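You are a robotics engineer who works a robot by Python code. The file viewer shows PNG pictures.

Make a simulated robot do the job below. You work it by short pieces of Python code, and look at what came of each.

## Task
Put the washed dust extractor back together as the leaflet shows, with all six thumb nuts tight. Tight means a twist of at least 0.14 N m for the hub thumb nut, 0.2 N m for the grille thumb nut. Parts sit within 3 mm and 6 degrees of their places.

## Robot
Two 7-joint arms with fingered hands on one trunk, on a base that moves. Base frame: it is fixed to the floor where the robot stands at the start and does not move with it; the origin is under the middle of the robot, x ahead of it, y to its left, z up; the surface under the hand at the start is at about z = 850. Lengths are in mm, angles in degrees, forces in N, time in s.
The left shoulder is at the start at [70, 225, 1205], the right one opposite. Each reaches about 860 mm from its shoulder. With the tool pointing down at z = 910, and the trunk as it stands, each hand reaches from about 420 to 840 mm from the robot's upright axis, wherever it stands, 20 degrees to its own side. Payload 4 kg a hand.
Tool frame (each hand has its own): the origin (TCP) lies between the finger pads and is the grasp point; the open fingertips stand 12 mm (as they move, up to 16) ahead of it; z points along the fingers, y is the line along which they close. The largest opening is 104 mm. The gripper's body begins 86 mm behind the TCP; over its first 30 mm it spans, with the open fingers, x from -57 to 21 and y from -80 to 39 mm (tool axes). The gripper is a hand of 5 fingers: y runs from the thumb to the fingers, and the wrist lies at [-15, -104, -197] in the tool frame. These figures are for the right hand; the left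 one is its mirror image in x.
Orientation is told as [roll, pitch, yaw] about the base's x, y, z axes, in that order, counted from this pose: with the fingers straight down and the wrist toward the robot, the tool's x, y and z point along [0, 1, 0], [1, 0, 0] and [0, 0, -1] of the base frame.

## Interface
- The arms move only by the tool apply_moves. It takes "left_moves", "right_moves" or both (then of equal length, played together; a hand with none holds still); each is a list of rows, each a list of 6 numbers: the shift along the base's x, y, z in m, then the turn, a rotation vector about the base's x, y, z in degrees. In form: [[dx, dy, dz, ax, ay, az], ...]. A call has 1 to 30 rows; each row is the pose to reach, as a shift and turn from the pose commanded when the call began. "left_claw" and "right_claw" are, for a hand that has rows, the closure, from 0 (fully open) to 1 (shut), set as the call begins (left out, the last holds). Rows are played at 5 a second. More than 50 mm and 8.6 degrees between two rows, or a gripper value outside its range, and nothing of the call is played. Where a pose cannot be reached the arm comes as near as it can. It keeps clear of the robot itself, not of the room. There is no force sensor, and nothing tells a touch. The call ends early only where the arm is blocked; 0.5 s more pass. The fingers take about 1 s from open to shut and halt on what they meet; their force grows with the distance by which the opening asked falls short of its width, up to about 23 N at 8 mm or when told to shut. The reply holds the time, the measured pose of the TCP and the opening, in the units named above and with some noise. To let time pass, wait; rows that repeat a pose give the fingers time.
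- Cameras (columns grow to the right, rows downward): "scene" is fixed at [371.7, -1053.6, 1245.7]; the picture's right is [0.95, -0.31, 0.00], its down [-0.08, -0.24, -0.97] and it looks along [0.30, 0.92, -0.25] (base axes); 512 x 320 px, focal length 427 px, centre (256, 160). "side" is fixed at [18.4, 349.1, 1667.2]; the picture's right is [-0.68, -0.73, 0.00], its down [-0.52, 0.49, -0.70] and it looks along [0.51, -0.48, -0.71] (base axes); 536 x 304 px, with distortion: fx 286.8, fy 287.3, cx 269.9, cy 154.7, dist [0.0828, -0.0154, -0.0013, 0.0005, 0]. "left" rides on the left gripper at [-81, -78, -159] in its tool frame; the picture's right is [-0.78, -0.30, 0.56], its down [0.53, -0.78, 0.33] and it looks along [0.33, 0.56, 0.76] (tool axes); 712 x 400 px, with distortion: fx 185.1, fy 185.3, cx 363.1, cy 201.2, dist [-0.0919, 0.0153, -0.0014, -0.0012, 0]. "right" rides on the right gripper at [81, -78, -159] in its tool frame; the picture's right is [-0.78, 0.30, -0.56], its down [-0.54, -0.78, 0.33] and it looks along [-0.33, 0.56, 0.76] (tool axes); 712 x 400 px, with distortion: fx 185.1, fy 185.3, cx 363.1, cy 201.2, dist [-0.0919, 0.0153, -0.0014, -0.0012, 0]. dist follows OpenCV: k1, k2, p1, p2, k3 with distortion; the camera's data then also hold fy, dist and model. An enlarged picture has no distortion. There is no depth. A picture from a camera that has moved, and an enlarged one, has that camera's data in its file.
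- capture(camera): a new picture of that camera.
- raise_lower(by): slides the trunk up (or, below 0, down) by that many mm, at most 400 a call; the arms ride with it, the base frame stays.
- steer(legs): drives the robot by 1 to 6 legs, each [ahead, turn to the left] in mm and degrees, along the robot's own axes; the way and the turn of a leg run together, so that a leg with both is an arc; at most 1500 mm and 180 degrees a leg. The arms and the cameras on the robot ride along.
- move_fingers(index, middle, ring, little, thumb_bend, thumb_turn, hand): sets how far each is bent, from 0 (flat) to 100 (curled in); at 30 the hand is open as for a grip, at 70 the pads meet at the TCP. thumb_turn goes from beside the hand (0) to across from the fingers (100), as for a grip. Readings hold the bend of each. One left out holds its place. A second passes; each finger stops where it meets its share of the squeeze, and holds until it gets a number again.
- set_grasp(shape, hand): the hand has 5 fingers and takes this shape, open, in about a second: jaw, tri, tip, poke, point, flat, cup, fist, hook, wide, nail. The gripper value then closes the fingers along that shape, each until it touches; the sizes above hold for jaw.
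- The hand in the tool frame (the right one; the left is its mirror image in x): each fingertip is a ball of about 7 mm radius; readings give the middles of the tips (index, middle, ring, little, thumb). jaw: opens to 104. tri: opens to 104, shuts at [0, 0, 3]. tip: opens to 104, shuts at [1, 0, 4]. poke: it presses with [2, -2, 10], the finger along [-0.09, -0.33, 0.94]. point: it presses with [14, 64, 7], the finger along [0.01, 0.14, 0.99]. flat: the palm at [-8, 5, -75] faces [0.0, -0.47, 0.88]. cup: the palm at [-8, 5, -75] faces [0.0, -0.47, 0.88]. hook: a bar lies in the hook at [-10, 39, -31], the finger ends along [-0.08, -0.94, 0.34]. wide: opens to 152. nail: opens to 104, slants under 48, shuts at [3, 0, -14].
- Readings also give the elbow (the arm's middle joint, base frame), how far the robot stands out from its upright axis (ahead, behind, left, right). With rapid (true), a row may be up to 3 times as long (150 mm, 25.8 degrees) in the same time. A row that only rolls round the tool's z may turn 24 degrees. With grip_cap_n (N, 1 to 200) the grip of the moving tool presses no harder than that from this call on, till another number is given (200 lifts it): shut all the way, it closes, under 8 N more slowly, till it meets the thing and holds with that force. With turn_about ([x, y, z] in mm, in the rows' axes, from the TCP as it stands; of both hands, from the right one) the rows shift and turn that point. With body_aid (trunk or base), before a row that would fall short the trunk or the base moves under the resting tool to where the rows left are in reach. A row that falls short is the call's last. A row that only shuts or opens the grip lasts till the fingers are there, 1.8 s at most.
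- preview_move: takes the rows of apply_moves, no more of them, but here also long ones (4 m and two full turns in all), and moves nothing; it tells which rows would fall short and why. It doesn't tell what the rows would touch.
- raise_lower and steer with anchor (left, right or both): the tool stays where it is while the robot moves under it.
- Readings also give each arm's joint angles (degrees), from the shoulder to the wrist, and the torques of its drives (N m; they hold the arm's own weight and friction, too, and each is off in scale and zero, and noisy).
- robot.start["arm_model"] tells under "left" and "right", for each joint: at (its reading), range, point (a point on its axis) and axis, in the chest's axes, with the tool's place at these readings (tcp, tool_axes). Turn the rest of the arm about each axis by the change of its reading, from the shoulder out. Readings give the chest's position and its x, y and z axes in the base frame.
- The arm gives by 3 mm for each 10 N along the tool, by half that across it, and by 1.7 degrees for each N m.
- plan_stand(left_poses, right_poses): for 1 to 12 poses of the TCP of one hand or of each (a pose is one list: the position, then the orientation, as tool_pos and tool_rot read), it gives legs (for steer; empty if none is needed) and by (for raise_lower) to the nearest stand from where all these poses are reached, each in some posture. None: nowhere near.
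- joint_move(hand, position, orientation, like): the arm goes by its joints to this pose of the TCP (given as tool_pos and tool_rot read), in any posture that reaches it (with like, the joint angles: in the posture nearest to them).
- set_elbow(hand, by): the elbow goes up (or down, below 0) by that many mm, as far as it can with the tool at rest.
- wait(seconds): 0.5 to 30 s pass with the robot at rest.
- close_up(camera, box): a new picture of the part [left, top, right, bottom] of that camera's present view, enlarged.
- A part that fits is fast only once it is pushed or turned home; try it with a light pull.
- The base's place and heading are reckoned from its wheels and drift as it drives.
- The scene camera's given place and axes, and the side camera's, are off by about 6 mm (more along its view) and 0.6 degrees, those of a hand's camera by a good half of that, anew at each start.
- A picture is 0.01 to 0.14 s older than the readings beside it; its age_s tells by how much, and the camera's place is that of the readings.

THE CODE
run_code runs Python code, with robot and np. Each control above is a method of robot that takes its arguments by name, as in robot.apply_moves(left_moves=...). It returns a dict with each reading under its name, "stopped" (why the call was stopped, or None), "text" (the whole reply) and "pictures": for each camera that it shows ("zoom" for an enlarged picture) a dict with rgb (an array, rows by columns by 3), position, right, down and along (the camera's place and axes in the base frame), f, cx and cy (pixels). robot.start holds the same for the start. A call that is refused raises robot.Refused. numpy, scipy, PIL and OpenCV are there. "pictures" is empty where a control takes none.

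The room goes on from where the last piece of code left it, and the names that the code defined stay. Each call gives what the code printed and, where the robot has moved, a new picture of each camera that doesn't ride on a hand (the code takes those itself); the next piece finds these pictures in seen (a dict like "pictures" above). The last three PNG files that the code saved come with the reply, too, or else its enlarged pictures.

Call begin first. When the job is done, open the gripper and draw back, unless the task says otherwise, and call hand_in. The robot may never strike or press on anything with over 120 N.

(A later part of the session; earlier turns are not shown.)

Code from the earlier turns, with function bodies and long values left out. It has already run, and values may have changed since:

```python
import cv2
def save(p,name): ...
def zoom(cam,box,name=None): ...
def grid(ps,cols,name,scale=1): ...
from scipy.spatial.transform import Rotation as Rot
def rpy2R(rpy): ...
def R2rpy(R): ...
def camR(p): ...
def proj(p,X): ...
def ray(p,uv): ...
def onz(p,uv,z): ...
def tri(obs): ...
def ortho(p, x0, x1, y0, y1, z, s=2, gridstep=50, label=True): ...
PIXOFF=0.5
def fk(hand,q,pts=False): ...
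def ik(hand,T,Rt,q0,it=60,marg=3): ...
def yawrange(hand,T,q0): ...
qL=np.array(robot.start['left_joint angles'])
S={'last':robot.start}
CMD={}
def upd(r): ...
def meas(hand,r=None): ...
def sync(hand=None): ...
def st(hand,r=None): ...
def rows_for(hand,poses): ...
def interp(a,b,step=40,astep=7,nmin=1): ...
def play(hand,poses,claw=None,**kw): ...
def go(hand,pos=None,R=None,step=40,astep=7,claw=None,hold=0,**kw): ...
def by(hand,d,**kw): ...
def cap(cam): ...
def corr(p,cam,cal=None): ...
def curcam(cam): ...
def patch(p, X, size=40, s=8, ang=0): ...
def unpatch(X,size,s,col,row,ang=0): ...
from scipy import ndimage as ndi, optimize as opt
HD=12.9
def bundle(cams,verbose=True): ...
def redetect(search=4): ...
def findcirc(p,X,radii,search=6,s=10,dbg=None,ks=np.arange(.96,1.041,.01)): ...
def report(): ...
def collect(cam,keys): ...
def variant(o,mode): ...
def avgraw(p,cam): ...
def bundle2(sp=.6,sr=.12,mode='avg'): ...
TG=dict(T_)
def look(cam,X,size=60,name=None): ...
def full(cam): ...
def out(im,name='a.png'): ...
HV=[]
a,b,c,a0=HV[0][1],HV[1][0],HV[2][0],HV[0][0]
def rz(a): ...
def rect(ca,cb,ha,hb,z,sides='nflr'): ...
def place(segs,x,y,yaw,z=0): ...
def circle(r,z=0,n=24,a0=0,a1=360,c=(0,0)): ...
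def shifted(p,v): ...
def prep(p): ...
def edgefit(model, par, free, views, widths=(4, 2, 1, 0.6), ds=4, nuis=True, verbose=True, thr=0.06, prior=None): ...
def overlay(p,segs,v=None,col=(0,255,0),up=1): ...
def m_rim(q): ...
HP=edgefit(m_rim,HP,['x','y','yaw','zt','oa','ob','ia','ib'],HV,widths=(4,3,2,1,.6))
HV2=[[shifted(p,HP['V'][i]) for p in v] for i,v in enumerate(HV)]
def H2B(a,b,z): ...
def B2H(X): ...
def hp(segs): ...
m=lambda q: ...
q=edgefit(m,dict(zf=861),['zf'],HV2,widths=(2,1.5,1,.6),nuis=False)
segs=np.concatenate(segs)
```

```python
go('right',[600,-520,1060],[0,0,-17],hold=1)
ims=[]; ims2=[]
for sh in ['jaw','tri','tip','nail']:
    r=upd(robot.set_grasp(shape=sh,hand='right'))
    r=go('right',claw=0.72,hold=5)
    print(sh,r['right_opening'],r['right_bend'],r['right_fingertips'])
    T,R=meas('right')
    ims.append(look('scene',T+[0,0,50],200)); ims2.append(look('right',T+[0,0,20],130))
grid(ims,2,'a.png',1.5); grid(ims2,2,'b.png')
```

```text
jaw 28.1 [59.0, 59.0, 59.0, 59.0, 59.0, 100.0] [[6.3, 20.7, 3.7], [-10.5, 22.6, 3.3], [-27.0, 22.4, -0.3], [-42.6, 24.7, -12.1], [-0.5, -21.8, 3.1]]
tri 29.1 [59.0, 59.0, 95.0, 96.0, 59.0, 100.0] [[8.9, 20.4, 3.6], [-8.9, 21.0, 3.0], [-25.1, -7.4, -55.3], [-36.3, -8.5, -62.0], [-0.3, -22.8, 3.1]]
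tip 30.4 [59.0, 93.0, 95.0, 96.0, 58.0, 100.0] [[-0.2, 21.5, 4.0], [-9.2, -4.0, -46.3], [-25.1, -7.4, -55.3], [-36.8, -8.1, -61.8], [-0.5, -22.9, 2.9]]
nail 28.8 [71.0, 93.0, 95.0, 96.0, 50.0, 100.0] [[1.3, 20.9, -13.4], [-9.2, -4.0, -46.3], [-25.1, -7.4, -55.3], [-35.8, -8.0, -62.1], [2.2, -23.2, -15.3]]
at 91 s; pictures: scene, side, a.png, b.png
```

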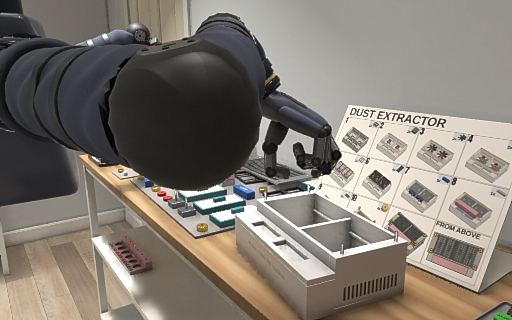

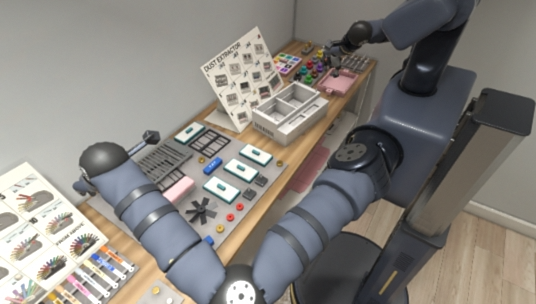

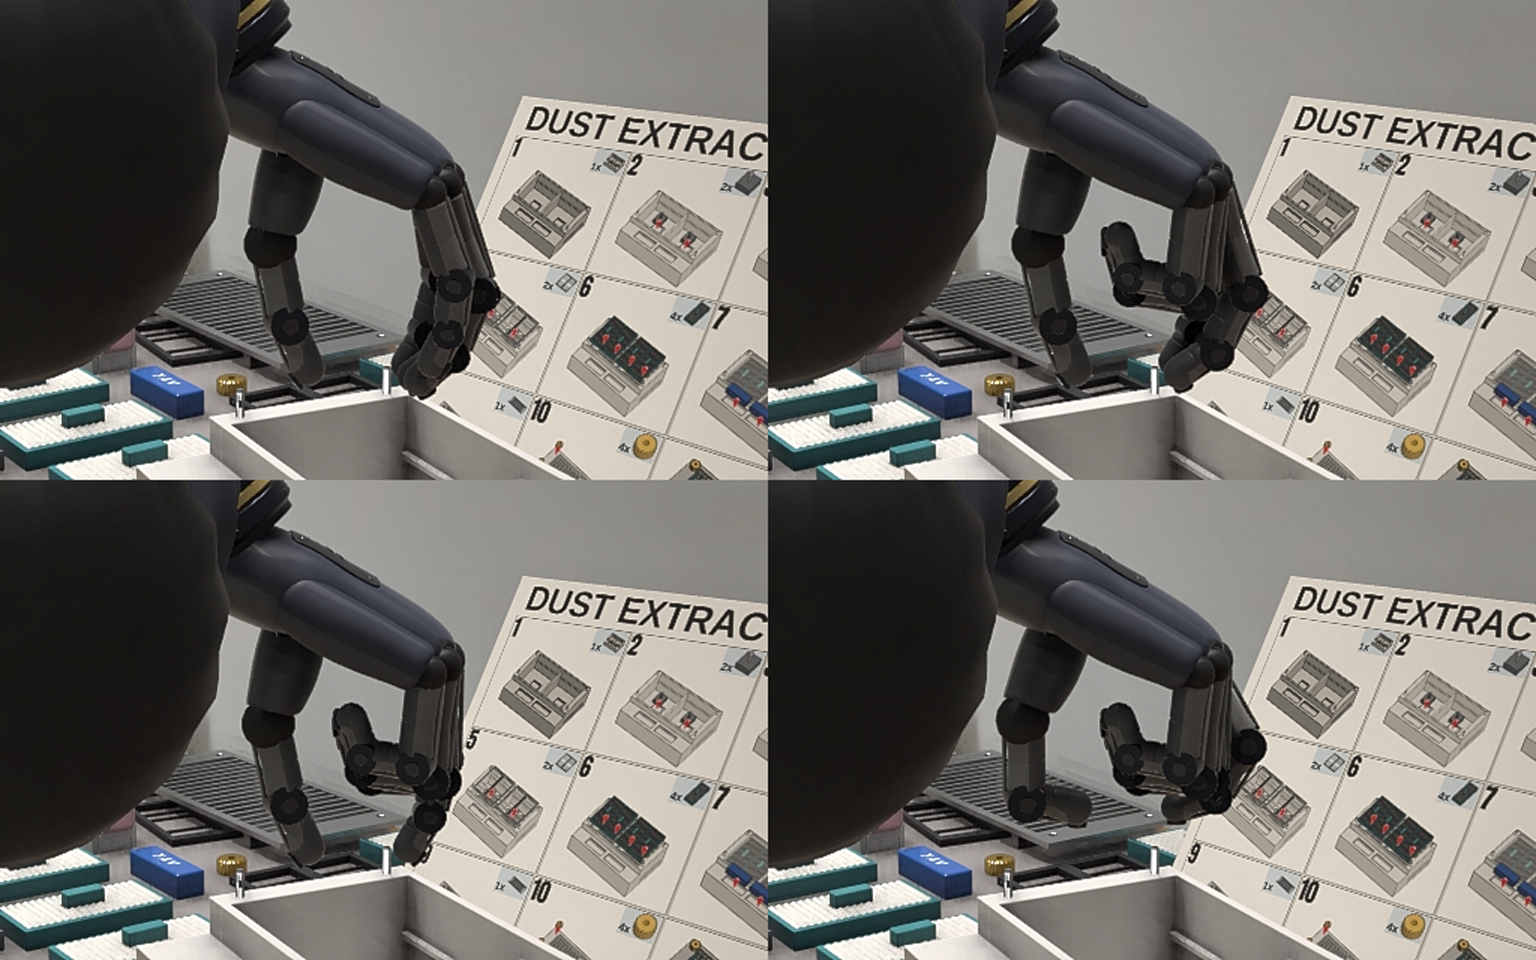

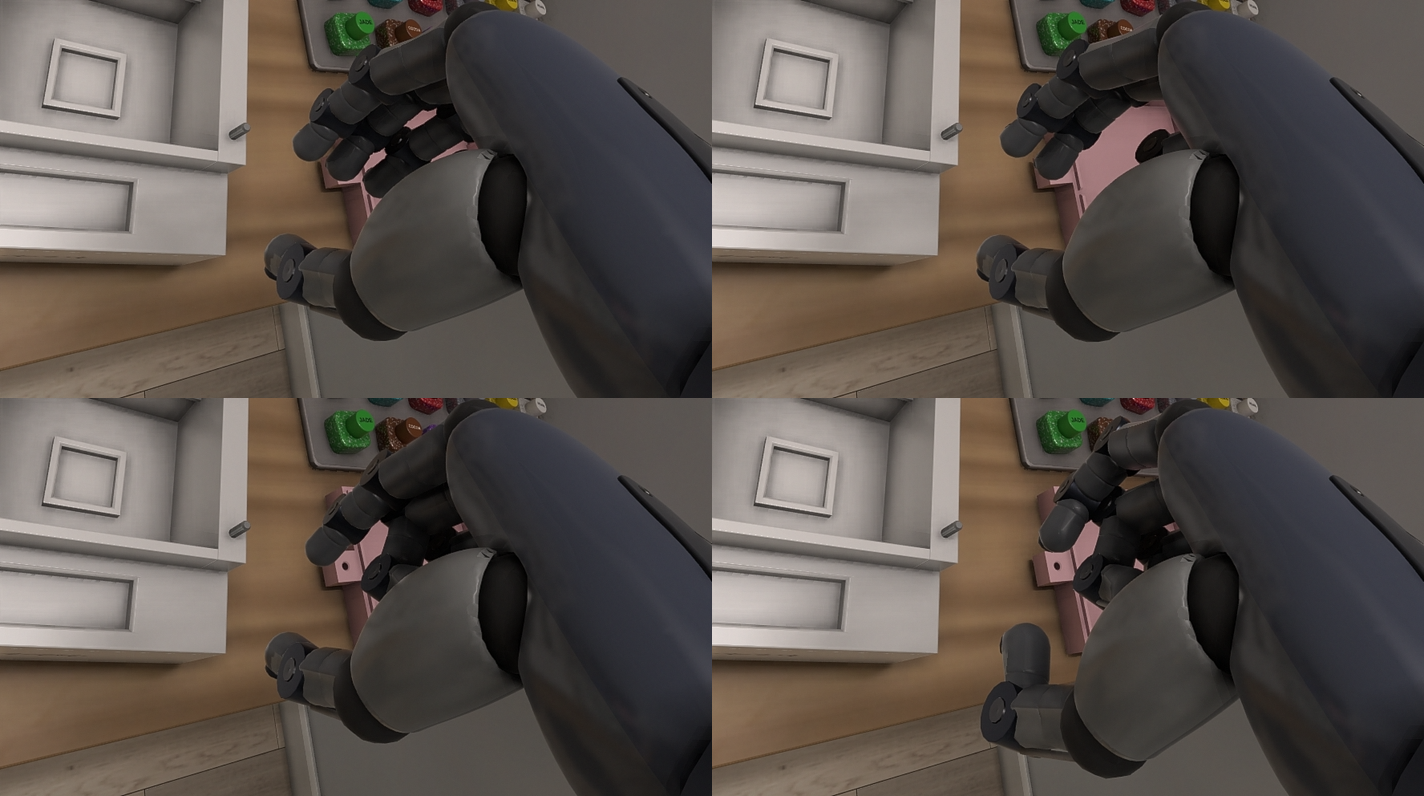

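```python
def planeview(p,O,ex,ey,x0,x1,y0,y1,s=4,gs=10):
    W=int((x1-x0)*s); H=int((y1-y0)*s); xx=x0+(np.arange(W)+.5)/s; yy=y1-(np.arange(H)+.5)/s
    X,Y=np.meshgrid(xx,yy); P=np.array(O,float)+X[...,None]*np.array(ex,float)+Y[...,None]*np.array(ey,float)
    uv=proj(p,P).astype(np.float32)-PIXOFF; im=cv2.remap(p['rgb'],uv[...,0],uv[...,1],cv2.INTER_CUBIC)
    if gs:
        ov=im.copy()
        for g in np.arange(np.ceil(x0/gs)*gs,x1,gs): cv2.line(ov,(int((g-x0)*s),0),(int((g-x0)*s),H),(0,255,0),1)
        for g in np.arange(np.ceil(y0/gs)*gs,y1,gs): cv2.line(ov,(0,int((y1-g)*s)),(W,int((y1-g)*s)),(0,255,0),1)
        im=cv2.addWeighted(im,.75,ov,.25,0)
        for g in np.arange(np.ceil(x0/gs)*gs,x1,gs): cv2.putText(im,'%g'%g,(int((g-x0)*s)+1,10),0,0.35,(255,255,0),1)
        for g in np.arange(np.ceil(y0/gs)*gs,y1,gs): cv2.putText(im,'%g'%g,(0,int((y1-g)*s)-1),0,0.35,(255,255,0),1)
    return im
def sideview(p,O,hw=80,lo=-20,hi=110,s=4,gs=10):
    d=np.array(O,float)-p['position']; d[2]=0; d/=np.linalg.norm(d)
    return planeview(p,O,[d[1],-d[0],0],[0,0,1],-hw,hw,lo,hi,s,gs)
def bright(im,g=.6): return (255*(im/255.)**g).astype(np.uint8)
upd(robot.set_grasp(shape='tri',hand='right')); go('right',claw=0.67,hold=4)
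ims=[]; HS=[]
for yaw in (-23,-60,-85,-113):
    go('right',[620,-480,1080],[0,0,yaw],hold=2); T,R=meas('right')
    p=look('scene',T+[0,0,45],180); HS.append((p,T,R)); ims.append(bright(sideview(p,T)))
grid(ims,2,'a.png'); st('right'); print(S['last']['right_joint angles'],S['last']['right_fingertips'])
```

```text
right t=101.7 pos [ 637.8 -477.3 1080.5] rpy [  -0.1    0.  -113.3] err [17.8  2.7  0.5] [ 0.   0.1 -0.3] open 33.3 stopped None
[141.1, 30.2, -146.7, 108.9, 123.6, -96.0, 172.6] [[8.4, 23.8, 4.2], [-8.1, 24.0, 4.7], [-25.1, -7.4, -55.3], [-35.3, -7.9, -61.4], [0.9, -25.1, 2.8]]
at 102 s; pictures: scene, side, a.png
```

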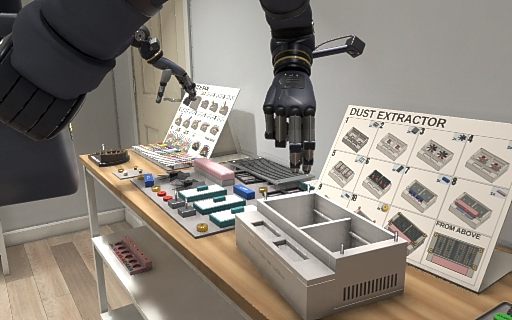

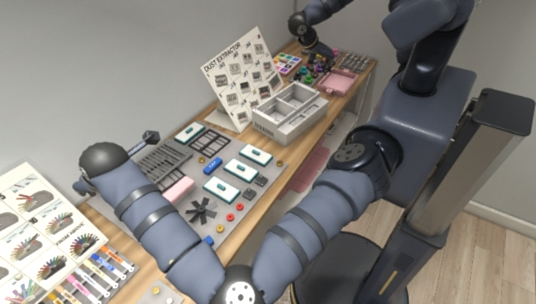

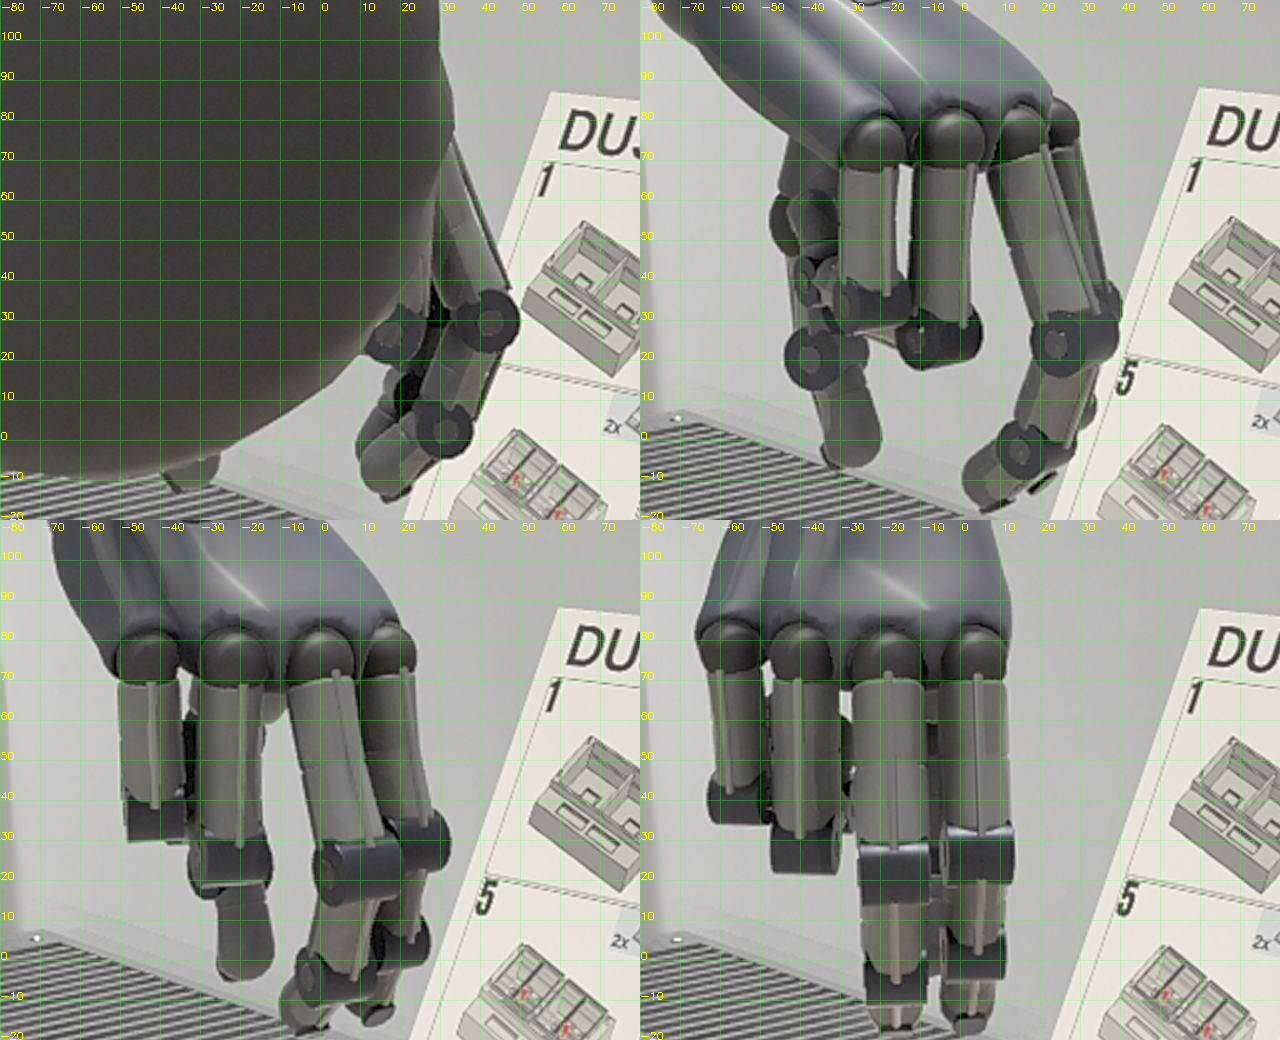

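```python
def play(hand,poses,claw=None,tol=4,check=True,**kw):
    r=None
    for i in range(0,len(poses),30):
        ch=poses[i:i+30]
        a={hand+'_moves':[[float(x) for x in row] for row in rows_for(hand,ch)]}
        if claw is not None and i==0: a[hand+'_claw']=float(claw)
        r=upd(robot.apply_moves(**a,**kw)); S['text']=r['text']
        CMD[hand]=ch[-1]
        if r['stopped']:
            print('STOPPED:',r['stopped']); st(hand); sync(hand); raise RuntimeError(r['text'][:600])
        p,R=meas(hand)
        if check and (np.linalg.norm(p-ch[-1][0])>tol or Rot.from_matrix(R@ch[-1][1].T).magnitude()>np.radians(2)):
            st(hand); raise RuntimeError('off target: '+r['text'][:300]+' ... '+r['text'][-300:])
    return r
print(S['last']['text'][:200],'...',S['last']['text'][-400:])
try: go('right',[640,-470,1080],[0,0,-90],hold=2)
except RuntimeError as e: print(e)
st('right')
```

```text
clock: 101.7
left_tool_pos: [561.4, 331.8, 1100.5]
left_tool_rot: [-0.1, 0.2, 12.7]
left_opening: 103.8
left_shape: jaw
left_bend: [30.0, 30.0, 30.0, 30.0, 30.0, 97.0]
left_fingertips: [[-5.3, 57.3, 3 ...  -2.77, 3.95, -2.78, -0.12, -0.89, 0.0]
right_elbow: [508.8, -598.3, 1426.6]
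right joints allow a turn about the tool's z of: [0.0, -350.0]
trunk travel left (down, up): [-705.0, 235.0]
robot x, y, heading: [163.5, -287.4, 12.9]
stands out: [599.0, 270.0, 609.0, 458.0]
chest position: [165.1, -286.0, 1208.8]
chest axes: [[0.9751, 0.2218, -0.0002], [-0.2218, 0.9751, -0.0002], [0.0002, 0.0002, 1.0]]
right t=103.0 pos [ 658.3 -468.3 1082.6] rpy [ -0.4  -0.1 -90.4] err [18.3  1.7  2.6] [-0.1  0.4 -0.4] open 33.3 stopped None
off target: clock: 103.0
left_tool_pos: [561.1, 332.0, 1100.5]
left_tool_rot: [-0.1, 0.2, 12.7]
left_opening: 103.8
left_shape: jaw
left_bend: [30.0, 30.0, 30.0, 30.0, 30.0, 97.0]
left_fingertips: [[-5.3, 57.3, 3.1], [10.3, 59.3, 4.1], [28.5, 60.8, 0.3], [43.0, 57.5, -19.3], [0.0, -59.9, 1.7]]
left_joint angles ... turn about the tool's z of: [20.0, -320.0]
trunk travel left (down, up): [-705.0, 235.0]
robot x, y, heading: [163.5, -287.4, 12.9]
stands out: [599.0, 270.0, 609.0, 467.0]
chest position: [165.6, -286.2, 1209.2]
chest axes: [[0.9751, 0.2219, 0.0], [-0.2219, 0.9751, -0.0004], [-0.0001, 0.0004, 1.0]]
right t=103.0 pos [ 658.3 -468.3 1082.6] rpy [ -0.4  -0.1 -90.4] err [18.3  1.7  2.6] [-0.1  0.4 -0.4] open 33.3 stopped None
at 103 s; pictures: scene, side
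```

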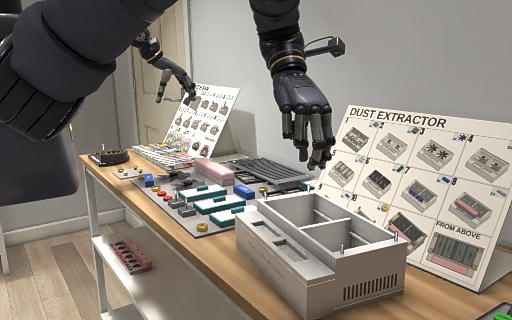

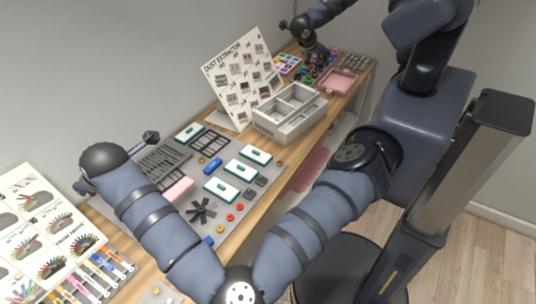

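```python
sync('right')
go('right',[660,-480,1090],[0,0,HD]); print(S['last']['right_joint angles'],S['last']['right_elbow'])
def jm(hand,pos,rpy,like=None):
    like=qL if like is None else like
    r=upd(robot.joint_move(hand=hand,position=[float(x) for x in pos],orientation=[float(x) for x in rpy],like=[float(x) for x in like]))
    CMD[hand]=(np.array(pos,float),rpy2R(rpy)); st(hand); print(r[hand+'_joint angles'],r[hand+'_elbow'])
jm('right',[660,-480,1090],[0,0,HD],[60,45,-35,110,50,-95,35])
PT={'m1':[500,0,875],'m2':[517,-68,875],'f1':[535,272,872],'f2':[563,157,872]}
MV=[]
for pos,rpy in [([600,200,1000],[0,0,HD]),([580,60,990],[0,0,-30]),([520,40,990],[0,0,-80])]:
    go('left',pos,rpy,hold=2); st('left')
    MV.append({k:look('left',X,75 if k[0]=='m' else 125) for k,X in PT.items()})
blank=np.zeros((398,712,3),np.uint8)
grid([v[k] if v[k] is not None else blank for v in MV for k in ('m1','m2')],2,'a.png')
grid([bright(v[k]['rgb']) if v[k] is not None else blank for v in MV for k in ('f1','f2')],2,'b.png')
```

```text
[136.1, 79.7, -122.5, 133.5, 74.7, -71.6, 55.9] [415.7, -788.0, 1259.8]
right t=109.9 pos [ 661. -480. 1089.] rpy [ 0.1 -0.1 13. ] err [ 1.  0. -1.] [ 0.1 -0.1  0.1] open 33.3 stopped None
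[44.6, 68.2, -20.1, 133.6, 66.4, -96.4, 47.5] [452.9, -763.3, 1128.9]
left t=111.5 pos [ 600.4  199.7 1000.6] rpy [-0.1  0.2 12.7] err [ 0.4 -0.3  0.6] [-0.1  0.2 -0.2] open 103.8 stopped None
left t=113.5 pos [580.2  60.2 989.9] rpy [ -0.1   0.1 -30. ] err [ 0.2  0.2 -0.1] [-0.   0.1  0. ] open 103.8 stopped None
left t=115.6 pos [520.9  39.8 992. ] rpy [  0.   -0.1 -80.1] err [ 0.9 -0.2  2. ] [-0.1 -0.  -0.1] open 103.8 stopped None
at 116 s; pictures: scene, side, a.png, b.png
```

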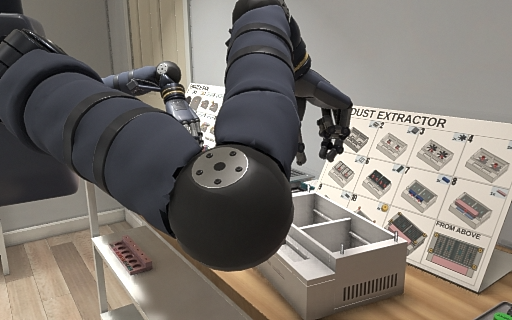

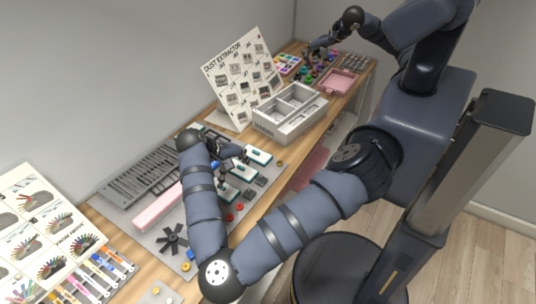

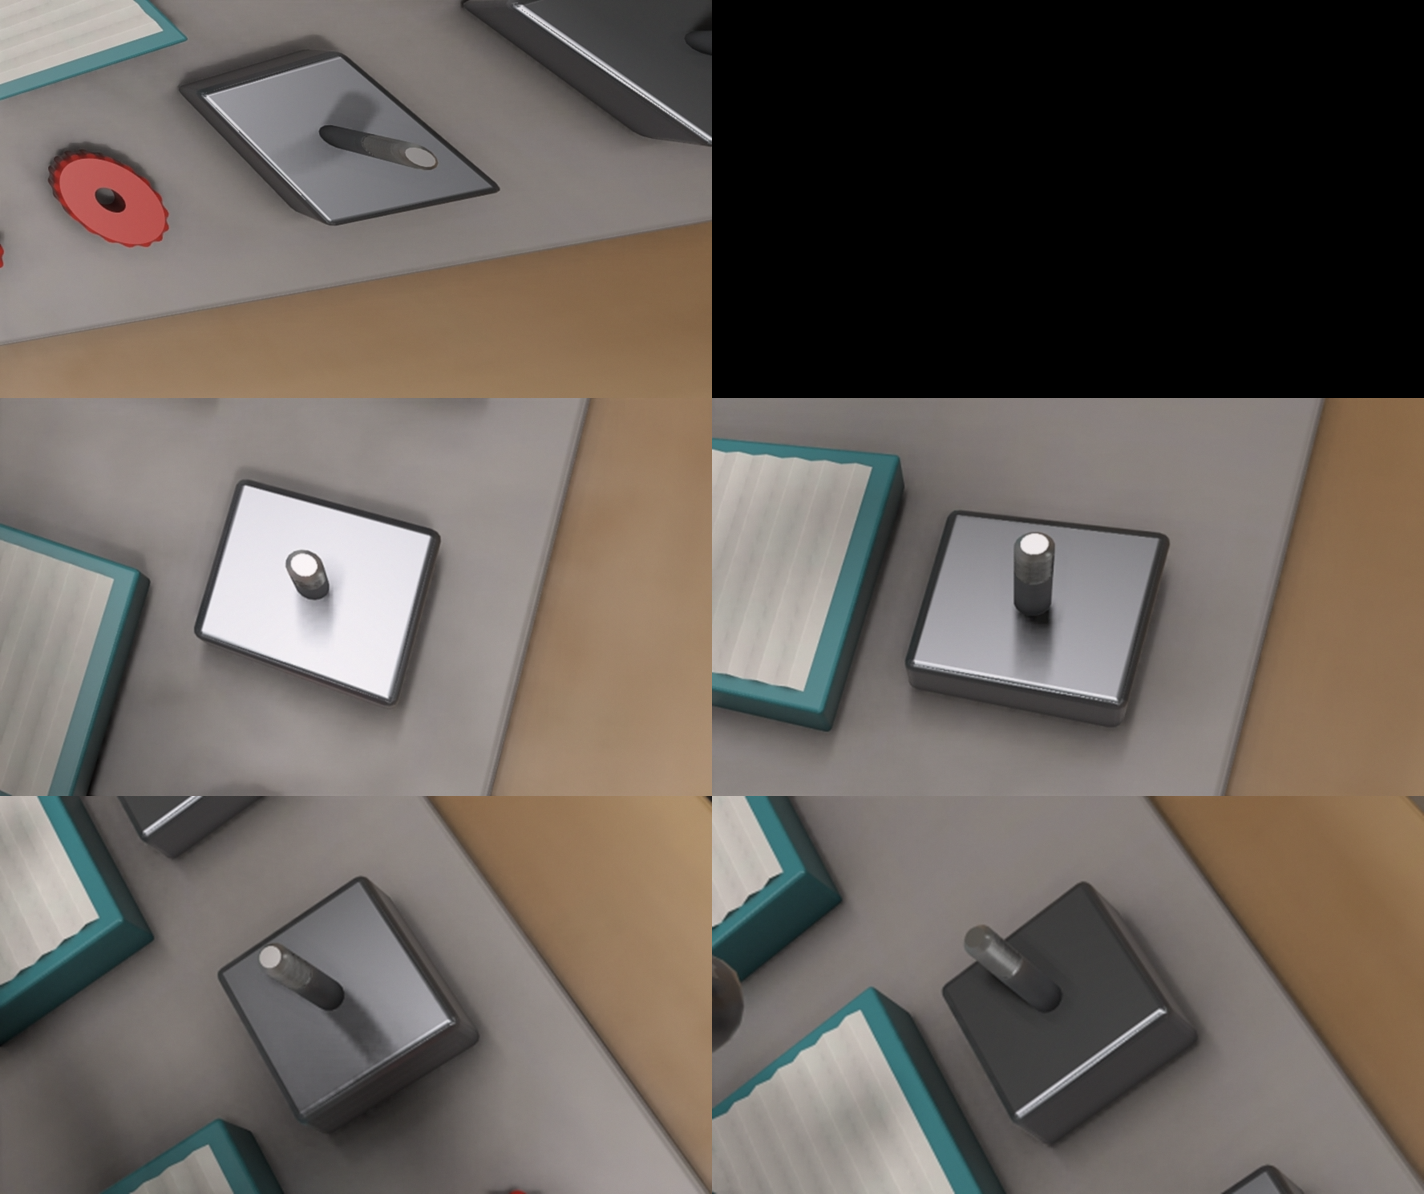

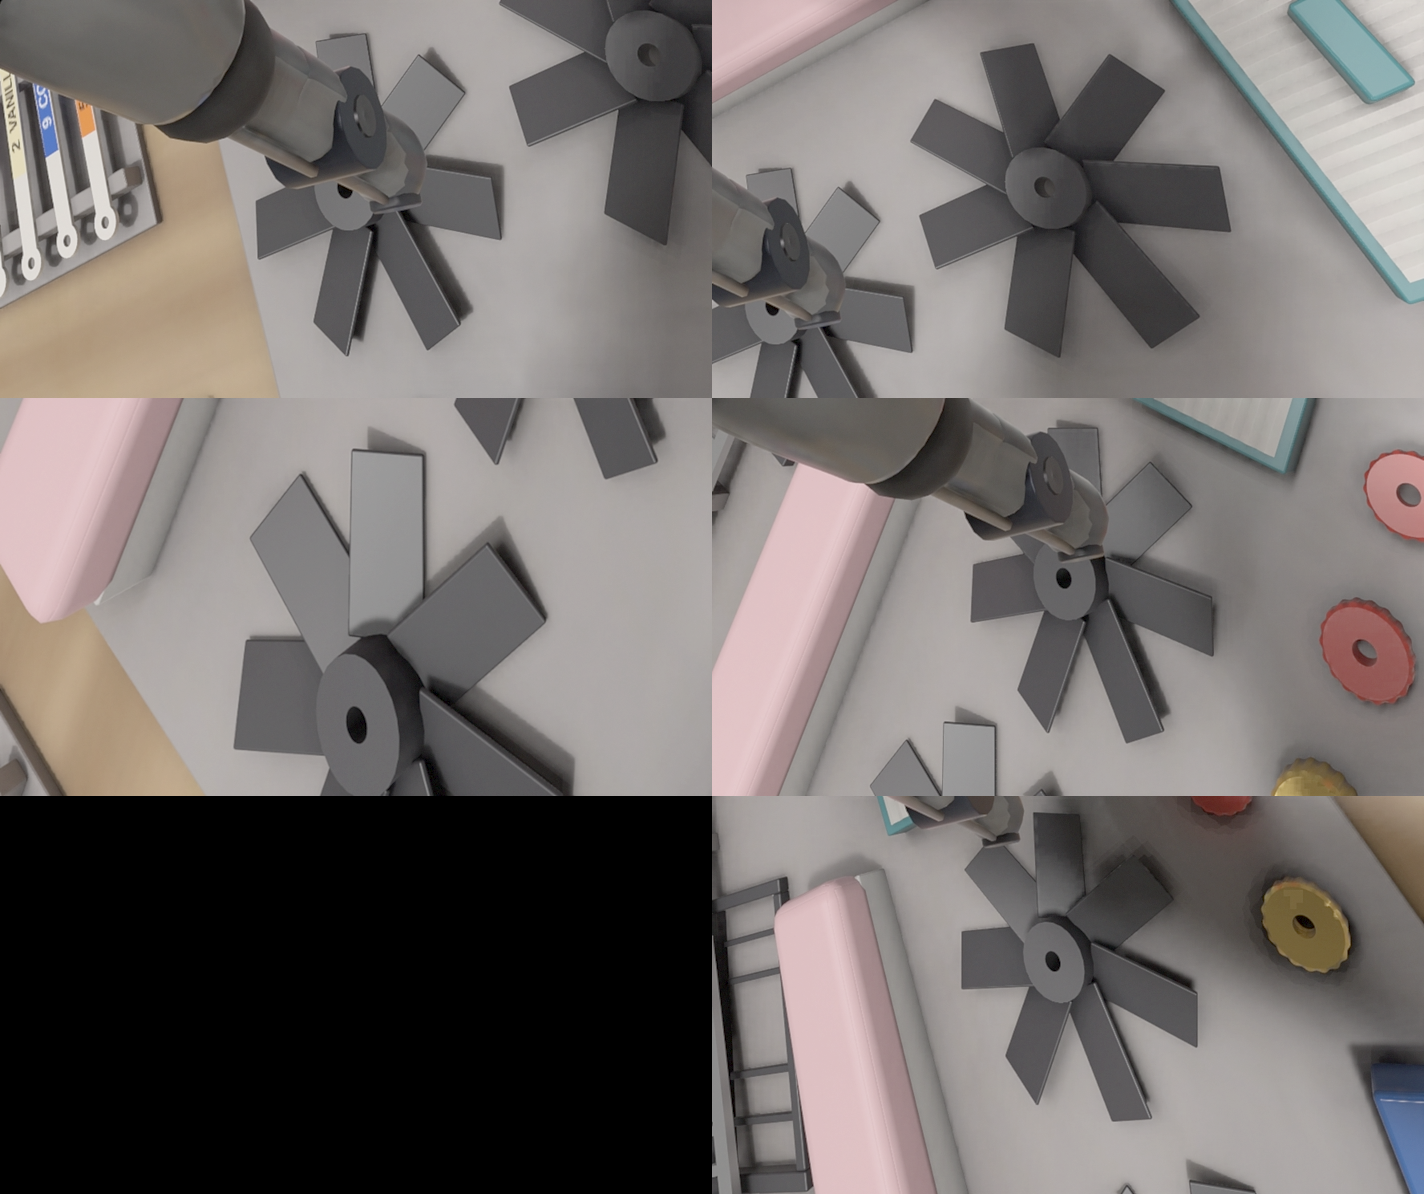

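```python
def T3(n,obs): X,e=tri(obs); print(n,X.round(1),e); return X
m1t=T3('m1 tip',[(MV[0]['m1'],(420,158)),(MV[1]['m1'],(304,565-398)),(MV[2]['m1'],(270,957-796))])
m2t=T3('m2 tip',[(MV[1]['m2'],(1034-712,544-398)),(MV[2]['m2'],(977-712,937-796))])
f2h=T3('f2 hole',[(MV[0]['f2'],(1045-712,187)),(MV[1]['f2'],(1063.5-712,578-398)),(MV[2]['f2'],(1052.5-712,961-796))])
f1h=T3('f1 hole',[(MV[0]['f2'],(772-712,307)),(MV[1]['f1'],(356,724-398))])
T3('blade tip hi',[(MV[0]['f2'],(1230-712,231)),(MV[1]['f2'],(1192-712,506-398)),(MV[2]['f2'],(1173-712,899-796))])
T3('blade tip lo',[(MV[0]['f2'],(1218-712,167)),(MV[1]['f2'],(1151-712,462-398))])
T3('m1 corner',[(MV[0]['m1'],(498,188)),(MV[1]['m1'],(438,532-398)),(MV[2]['m1'],(361,878-796))])
T3('m1 bottom corner',[(MV[0]['m1'],(179,89)),(MV[2]['m1'],(330,1131-796))])
go('left',[560,200,1050],[0,0,0]); go('right',[680,-400,1100])
ims=[sideview(look('scene',X,60),X,40,-30,30,8,5) for X in (m2t-[0,0,20],f2h-[0,0,5],TG['r2'],TG['gC'])]
grid([bright(i,.7) for i in ims],2,'a.png')
```

```text
m1 tip [501.9   1.9 903.5] [0.53 0.65 0.58]
m2 tip [517.7 -66.1 904. ] [0.29 0.29]
f2 hole [558.2 156.  876.1] [0.02 0.89 0.88]
f1 hole [530.9 272.8 873.3] [0.16 0.16]
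blade tip hi [534.4 125.7 817.5] [16.93 13.31 26.98]
blade tip lo [556.5 104.3 863. ] [0.06 0.06]
m1 corner [489.4 -19.1 872.5] [0.48 0.76 0.66]
m1 bottom corner [514.7  22.6 858.9] [0.17 0.17]
at 120 s; pictures: scene, side, a.png
```

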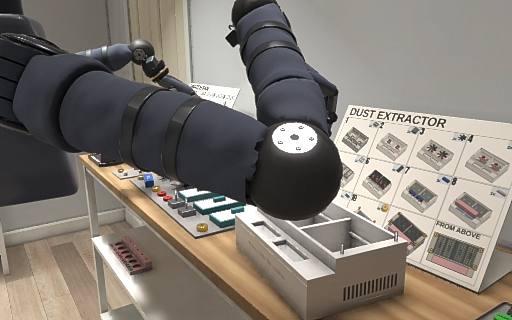

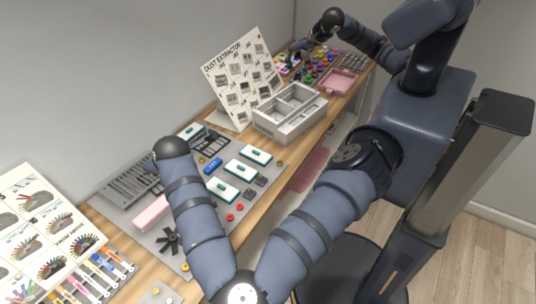

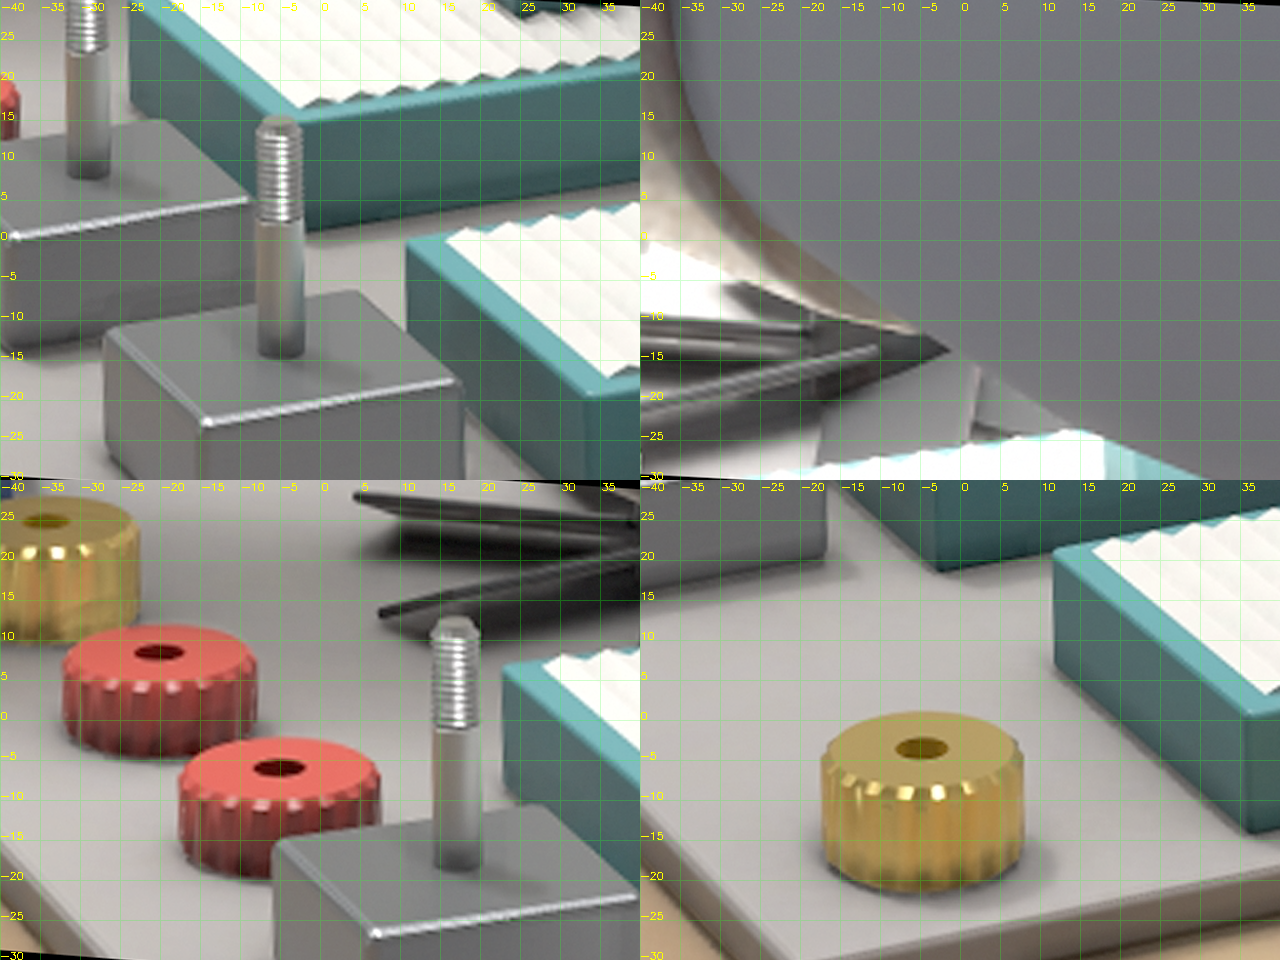

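```python
def P6(q): return np.array([q['x'],q['y'],q['z']]), Rot.from_euler('xyz',[q.get('rx',0),q.get('ry',0),q['yaw']],degrees=True).as_matrix()
def boxsil(cam,c,half,r=0,top=False):
    # local frame; returns segs, valid
    half=np.array(half,float); h=half-r; c=np.array(c,float); segs=[]; val=[]
    for ax in range(3):
        i,j=[k for k in range(3) if k!=ax]
        for si in (-1,1):
            for sj in (-1,1):
                m=c.copy(); m[i]+=si*h[i]; m[j]+=sj*h[j]; e=np.zeros(3); e[ax]=1; v=cam-m
                vi=si*v[i]>r; vj=sj*v[j]>r
                n=np.cross(e,v); n/=np.linalg.norm(n)
                if n[i]*si+n[j]*sj<0: n=-n
                ok=vi!=vj
                if top and vi and vj and j==2 and sj==1: n=np.zeros(3); n[i]=si*.707; n[j]=.707; ok=True
                segs.append((m-e*h[ax]+n*r,m+e*h[ax]+n*r)); val.append(ok)
    return segs,val
def rodsil(cam,c,r,z0,z1):
    v=np.array([cam[0]-c[0],cam[1]-c[1],0]); d=np.linalg.norm(v); v/=d; n=np.array([-v[1],v[0],0]); ca=min(r/d,1); sa=np.sqrt(1-ca*ca)
    return [(np.array([c[0],c[1],z0])+r*(v*ca+s*n*sa),np.array([c[0],c[1],z1])+r*(v*ca+s*n*sa)) for s in (-1,1)],[d>3*r]*2
def allv(segs): return list(segs),[True]*len(segs)
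def cat(*a): return sum([list(x[0]) for x in a],[]),sum([list(x[1]) for x in a],[])
def posed(local):
    def model(q,cam):
        t,R=P6(q); s,v=local(q,R.T@(cam-t)); return np.array(s,float)@R.T+t,np.array(v)
    return model
def efit(model,par,free,views,widths=(3,2,1,.6),ds=2,nuis=False,verbose=True,thr=.06,prior=None,mask=None):
    views=[v if isinstance(v,list) else [v] for v in views]; views=[[p for p in v if p is not None] for v in views]; views=[v for v in views if v]
    par=dict(par); V=np.zeros((len(views),6)); nf=len(free); par0=dict(par)
    for w in widths:
        data=[]
        for vi,vs in enumerate(views):
            segs,val=model(par,vs[0]['position']); L=np.linalg.norm(segs[:,1]-segs[:,0],axis=1); idx=[];ts=[]
            for i,l in enumerate(L):
                if val[i]: n=int(np.clip(l/ds,1,30)); idx+=[i]*n; ts+=list(.05+.9*(np.arange(n)+.5)/n)
            idx=np.array(idx); ts=np.array(ts)[:,None]
            P=segs[idx,0]*(1-ts)+segs[idx,1]*ts; D=(segs[idx,1]-segs[idx,0])/L[idx,None]; dv=[]
            for p in vs:
                q=shifted(p,V[vi]); f=prep(p); uv=proj(q,P); t=proj(q,P+D)-uv; t/=np.linalg.norm(t,axis=1)[:,None]+1e-9; nrm=np.stack([-t[:,1],t[:,0]],1)
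                sc=q['f']/((P-q['position'])@q['along']); H,W=f.shape[:2]; ok=(uv[:,0]>4)&(uv[:,0]<W-4)&(uv[:,1]>4)&(uv[:,1]<H-4)
                if mask is not None: ok&=mask(q,P)
                if ok.sum()==0: continue
                wp=max(2.,w*np.median(sc[ok])); g=np.arange(-wp,wp+.01,.25); prof=0
                for k in (-2,-1,0,1,2):
                    m=(uv[:,None]+g[None,:,None]*nrm[:,None]+k*t[:,None]-PIXOFF).astype(np.float32); dn=(nrm[:,None]*.5).astype(np.float32)
                    prof=prof+cv2.remap(f,(m+dn)[...,0],(m+dn)[...,1],cv2.INTER_CUBIC,borderMode=cv2.BORDER_REPLICATE)-cv2.remap(f,(m-dn)[...,0],(m-dn)[...,1],cv2.INTER_CUBIC,borderMode=cv2.BORDER_REPLICATE)
                prof=np.linalg.norm(prof/5,axis=2); pk=np.zeros_like(prof,bool); pk[:,1:-1]=(prof[:,1:-1]>=prof[:,2:])&(prof[:,1:-1]>=prof[:,:-2])
                sco=np.sqrt(prof)*pk*np.exp(-.5*(g/(.8*wp))**2); j=sco.argmax(1); mag=prof[np.arange(len(j)),j]; ok&=(mag>thr)&(sco.max(1)>0)
                dv.append((p,np.where(ok)[0],(uv+g[j,None]*nrm)[ok],nrm[ok],sc[ok]))
            data.append((idx,ts,dv,vs[0]['position']))
        def res(x,only=False):
            pp=dict(par); pp.update(zip(free,x[:nf])); VV=x[nf:].reshape(-1,6) if nuis else V; o=[]
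            for vi,(idx,ts,dv,cp) in enumerate(data):
                s,_=model(pp,cp); P=s[idx,0]*(1-ts)+s[idx,1]*ts
                o+=[((proj(shifted(p,VV[vi]) if nuis else p,P[ii])-m)*n).sum(1)/sc_ for p,ii,m,n,sc_ in dv]
            e=np.concatenate(o)
            if only: return e
            c=w*.25; o=[np.sign(e)*np.sqrt(np.log1p((e/c)**2))*c/.25]
            if nuis: o.append((VV/np.r_[[.45]*3,[.08]*3]).ravel())
            o.append(np.array([(pp[k]-par0[k])/(prior or {}).get(k,30) for k in free]))
            return np.concatenate(o)
        x0=np.r_[[par[k] for k in free],V.ravel() if nuis else []]
        s=opt.least_squares(res,x0,max_nfev=15); par.update(zip(free,s.x[:nf]))
        if nuis: V=s.x[nf:].reshape(-1,6)
    e=res(s.x,True)
    par['V']=V; par['inl']=float((abs(e)<.2).mean()); par['n']=len(e)
    if verbose: print({k:round(float(par[k]),2) for k in free},'n',len(e),'med',round(float(np.median(abs(e))),3),'inl',round(par['inl'],2))
    return par
def ov(p,model,par,v=None,im=None,col=(0,255,0)):
    q=shifted(p,v) if v is not None else p
    s,val=model(par,q['position']); im=(p['rgb'] if im is None else im).copy()
    for sg in s[val]:
        n=max(2,int(np.linalg.norm(sg[1]-sg[0])/1.0)); uv=proj(q,np.linspace(sg[0],sg[1],n))-.5
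        for u in uv:
            if abs(u).max()<5000: cv2.circle(im,(int(round(u[0])),int(round(u[1]))),0,col,-1)
    return im
# motor: origin at the top of the block
M_motor=posed(lambda q,c: cat(boxsil(c,[0,0,-q['h']/2],[q['w'],q['w'],q['h']/2],1.2),rodsil(c,[0,0],q['rs'],2,q['ht']-2),allv(circle(q['rt'],q['ht'],12))))
mo1=dict(x=501.9,y=1.9,z=874.5,yaw=13,h=16,w=18,rs=2.95,rt=2.05,ht=29)
vs=[v['m1'] for v in MV]
mo1=efit(M_motor,mo1,['x','y','z','yaw','h','w','rs','rt','ht'],vs,nuis=True,widths=(2,1.5,1,.6,.4))
mo2=efit(M_motor,dict(mo1,x=517.7,y=-66.1),['x','y','z','yaw'],[v['m2'] for v in MV],nuis=True)
grid([ov(p,M_motor,mo1,v) for p,v in zip(vs,mo1['V'])],2,'a.png')
def prev(hand,poses,**kw):
    r=robot.preview_move(**{hand+'_moves':[[float(x) for x in row] for row in rows_for(hand,poses)]},**kw); print(hand,r['text'][:500]); return r
prev('right',[(np.array([520,-66,1000.]),rpy2R([0,0,60])),(np.array([518,-66,895.]),rpy2R([0,0,60])),(np.array([502,2,895.]),rpy2R([0,0,60]))])
prev('right',[(np.array([520,-66,1000.]),rpy2R([0,0,20])),(np.array([518,-66,895.]),rpy2R([0,0,20])),(np.array([502,2,895.]),rpy2R([0,0,20]))])
prev('left',[(np.array([520,-66,1000.]),rpy2R([0,0,0])),(np.array([518,-66,895.]),rpy2R([0,0,0])),(np.array([502,2,895.]),rpy2R([0,0,0]))])
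```

```text
{'x': 501.93, 'y': 1.84, 'z': 873.87, 'yaw': 13.32, 'h': 16.08, 'w': 17.79, 'rs': 2.94, 'rt': 2.02, 'ht': 29.31} n 329 med 0.048 inl 0.9
{'x': 518.04, 'y': -66.67, 'z': 873.68, 'yaw': 13.27} n 222 med 0.067 inl 0.89
right every row is in reach
right fingertips at the last pose, as now bent (base frame): [[507.0, 27.0, 891.0], [522.0, 18.0, 891.0], [520.0, -17.0, 950.0], [529.0, -23.0, 956.0], [490.0, -20.0, 892.0]]
right every row is in reach
right fingertips at the last pose, as now bent (base frame): [[522.0, 18.0, 891.0], [528.0, 2.0, 891.0], [504.0, -24.0, 950.0], [507.0, -35.0, 956.0], [479.0, -7.0, 892.0]]
left left hand would fall short: row 1 (row 1: joint 4 at its end (1 is at the shoulder); short by 12.0 mm and 0.0 degrees; another posture of the arm reaches the last pose; with body_aid the robot looks for a place from which the rows are in reach)
left fingertips at the last pose, as now bent (base frame): [[560.0, -4.0, 893.0], [561.0, 13.0, 892.0], [562.0, 30.0, 896.0], [559.0, 45.0, 915.0], [443.0, 3.0, 894.0]]
at 120 s; pictures: scene, side, a.png
```

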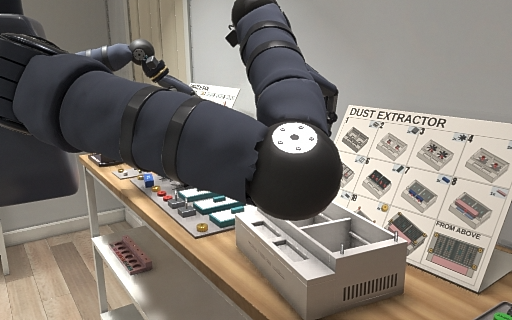

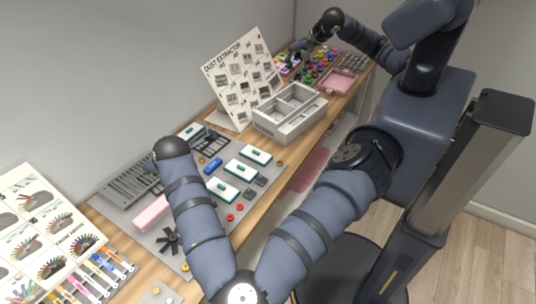

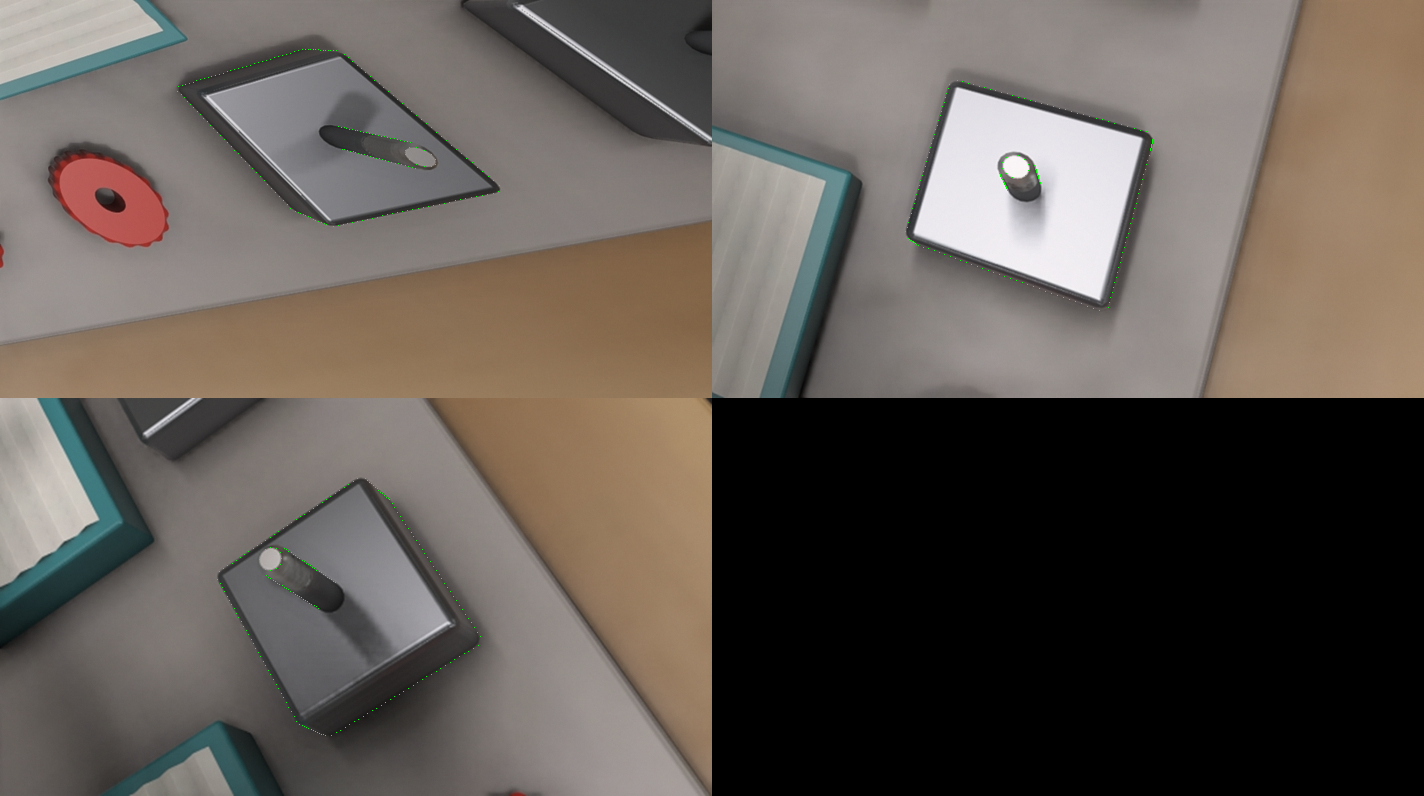

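```python
go('left',[560,330,1080],[0,0,0])
upd(robot.set_grasp(shape='tip',hand='right'))
go('right',[600,-200,1060],[0,0,25],claw=0.76)
go('right',[518,-66.7,980]); go('right',[518,-66.7,930],step=20,hold=2); st('right')
def tips(hand,r=None):
    T,R=meas(hand,r); return T+np.array((r or S['last'])[hand+'_fingertips'])@R.T
def drawtips(p,hand,im=None,idx=(0,4)):
    im=(p['rgb'] if im is None else im).copy()
    for X in tips(hand)[list(idx)]:
        u=proj(p,X); rr=7*p['f']/((X-p['position'])@p['along']); cv2.circle(im,(int(u[0]),int(u[1])),int(rr),(255,255,0),1); cv2.circle(im,(int(u[0]),int(u[1])),1,(255,255,0),-1)
    return im
p=look('right',[518,-66.7,905],100)
q=efit(M_motor,mo2,['x','y','yaw'],[p]); q=efit(M_motor,q,['x','y','z','yaw'],[p])
ps=look('scene',[518,-66.7,905],100)
grid([drawtips(p,'right',ov(p,M_motor,q)),ps],2,'a.png',1.2); print(S['last']['right_fingertips'])
```

```text
right t=126.7 pos [519.4 -65.7 930.3] rpy [ 0.   0.2 25. ] err [1.4 1.  0.3] [-0.1  0.2  0. ] open 25.5 stopped None
{'x': 518.58, 'y': -66.48, 'yaw': 13.29} n 112 med 0.053 inl 0.93
{'x': 520.84, 'y': -67.29, 'z': 867.7, 'yaw': 13.14} n 111 med 0.086 inl 0.77
[[-0.6, 18.8, 4.6], [-9.1, -4.5, -47.5], [-24.7, -6.5, -54.8], [-35.2, -8.0, -62.2], [-0.5, -21.3, 2.3]]
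at 127 s; pictures: scene, side, a.png
```

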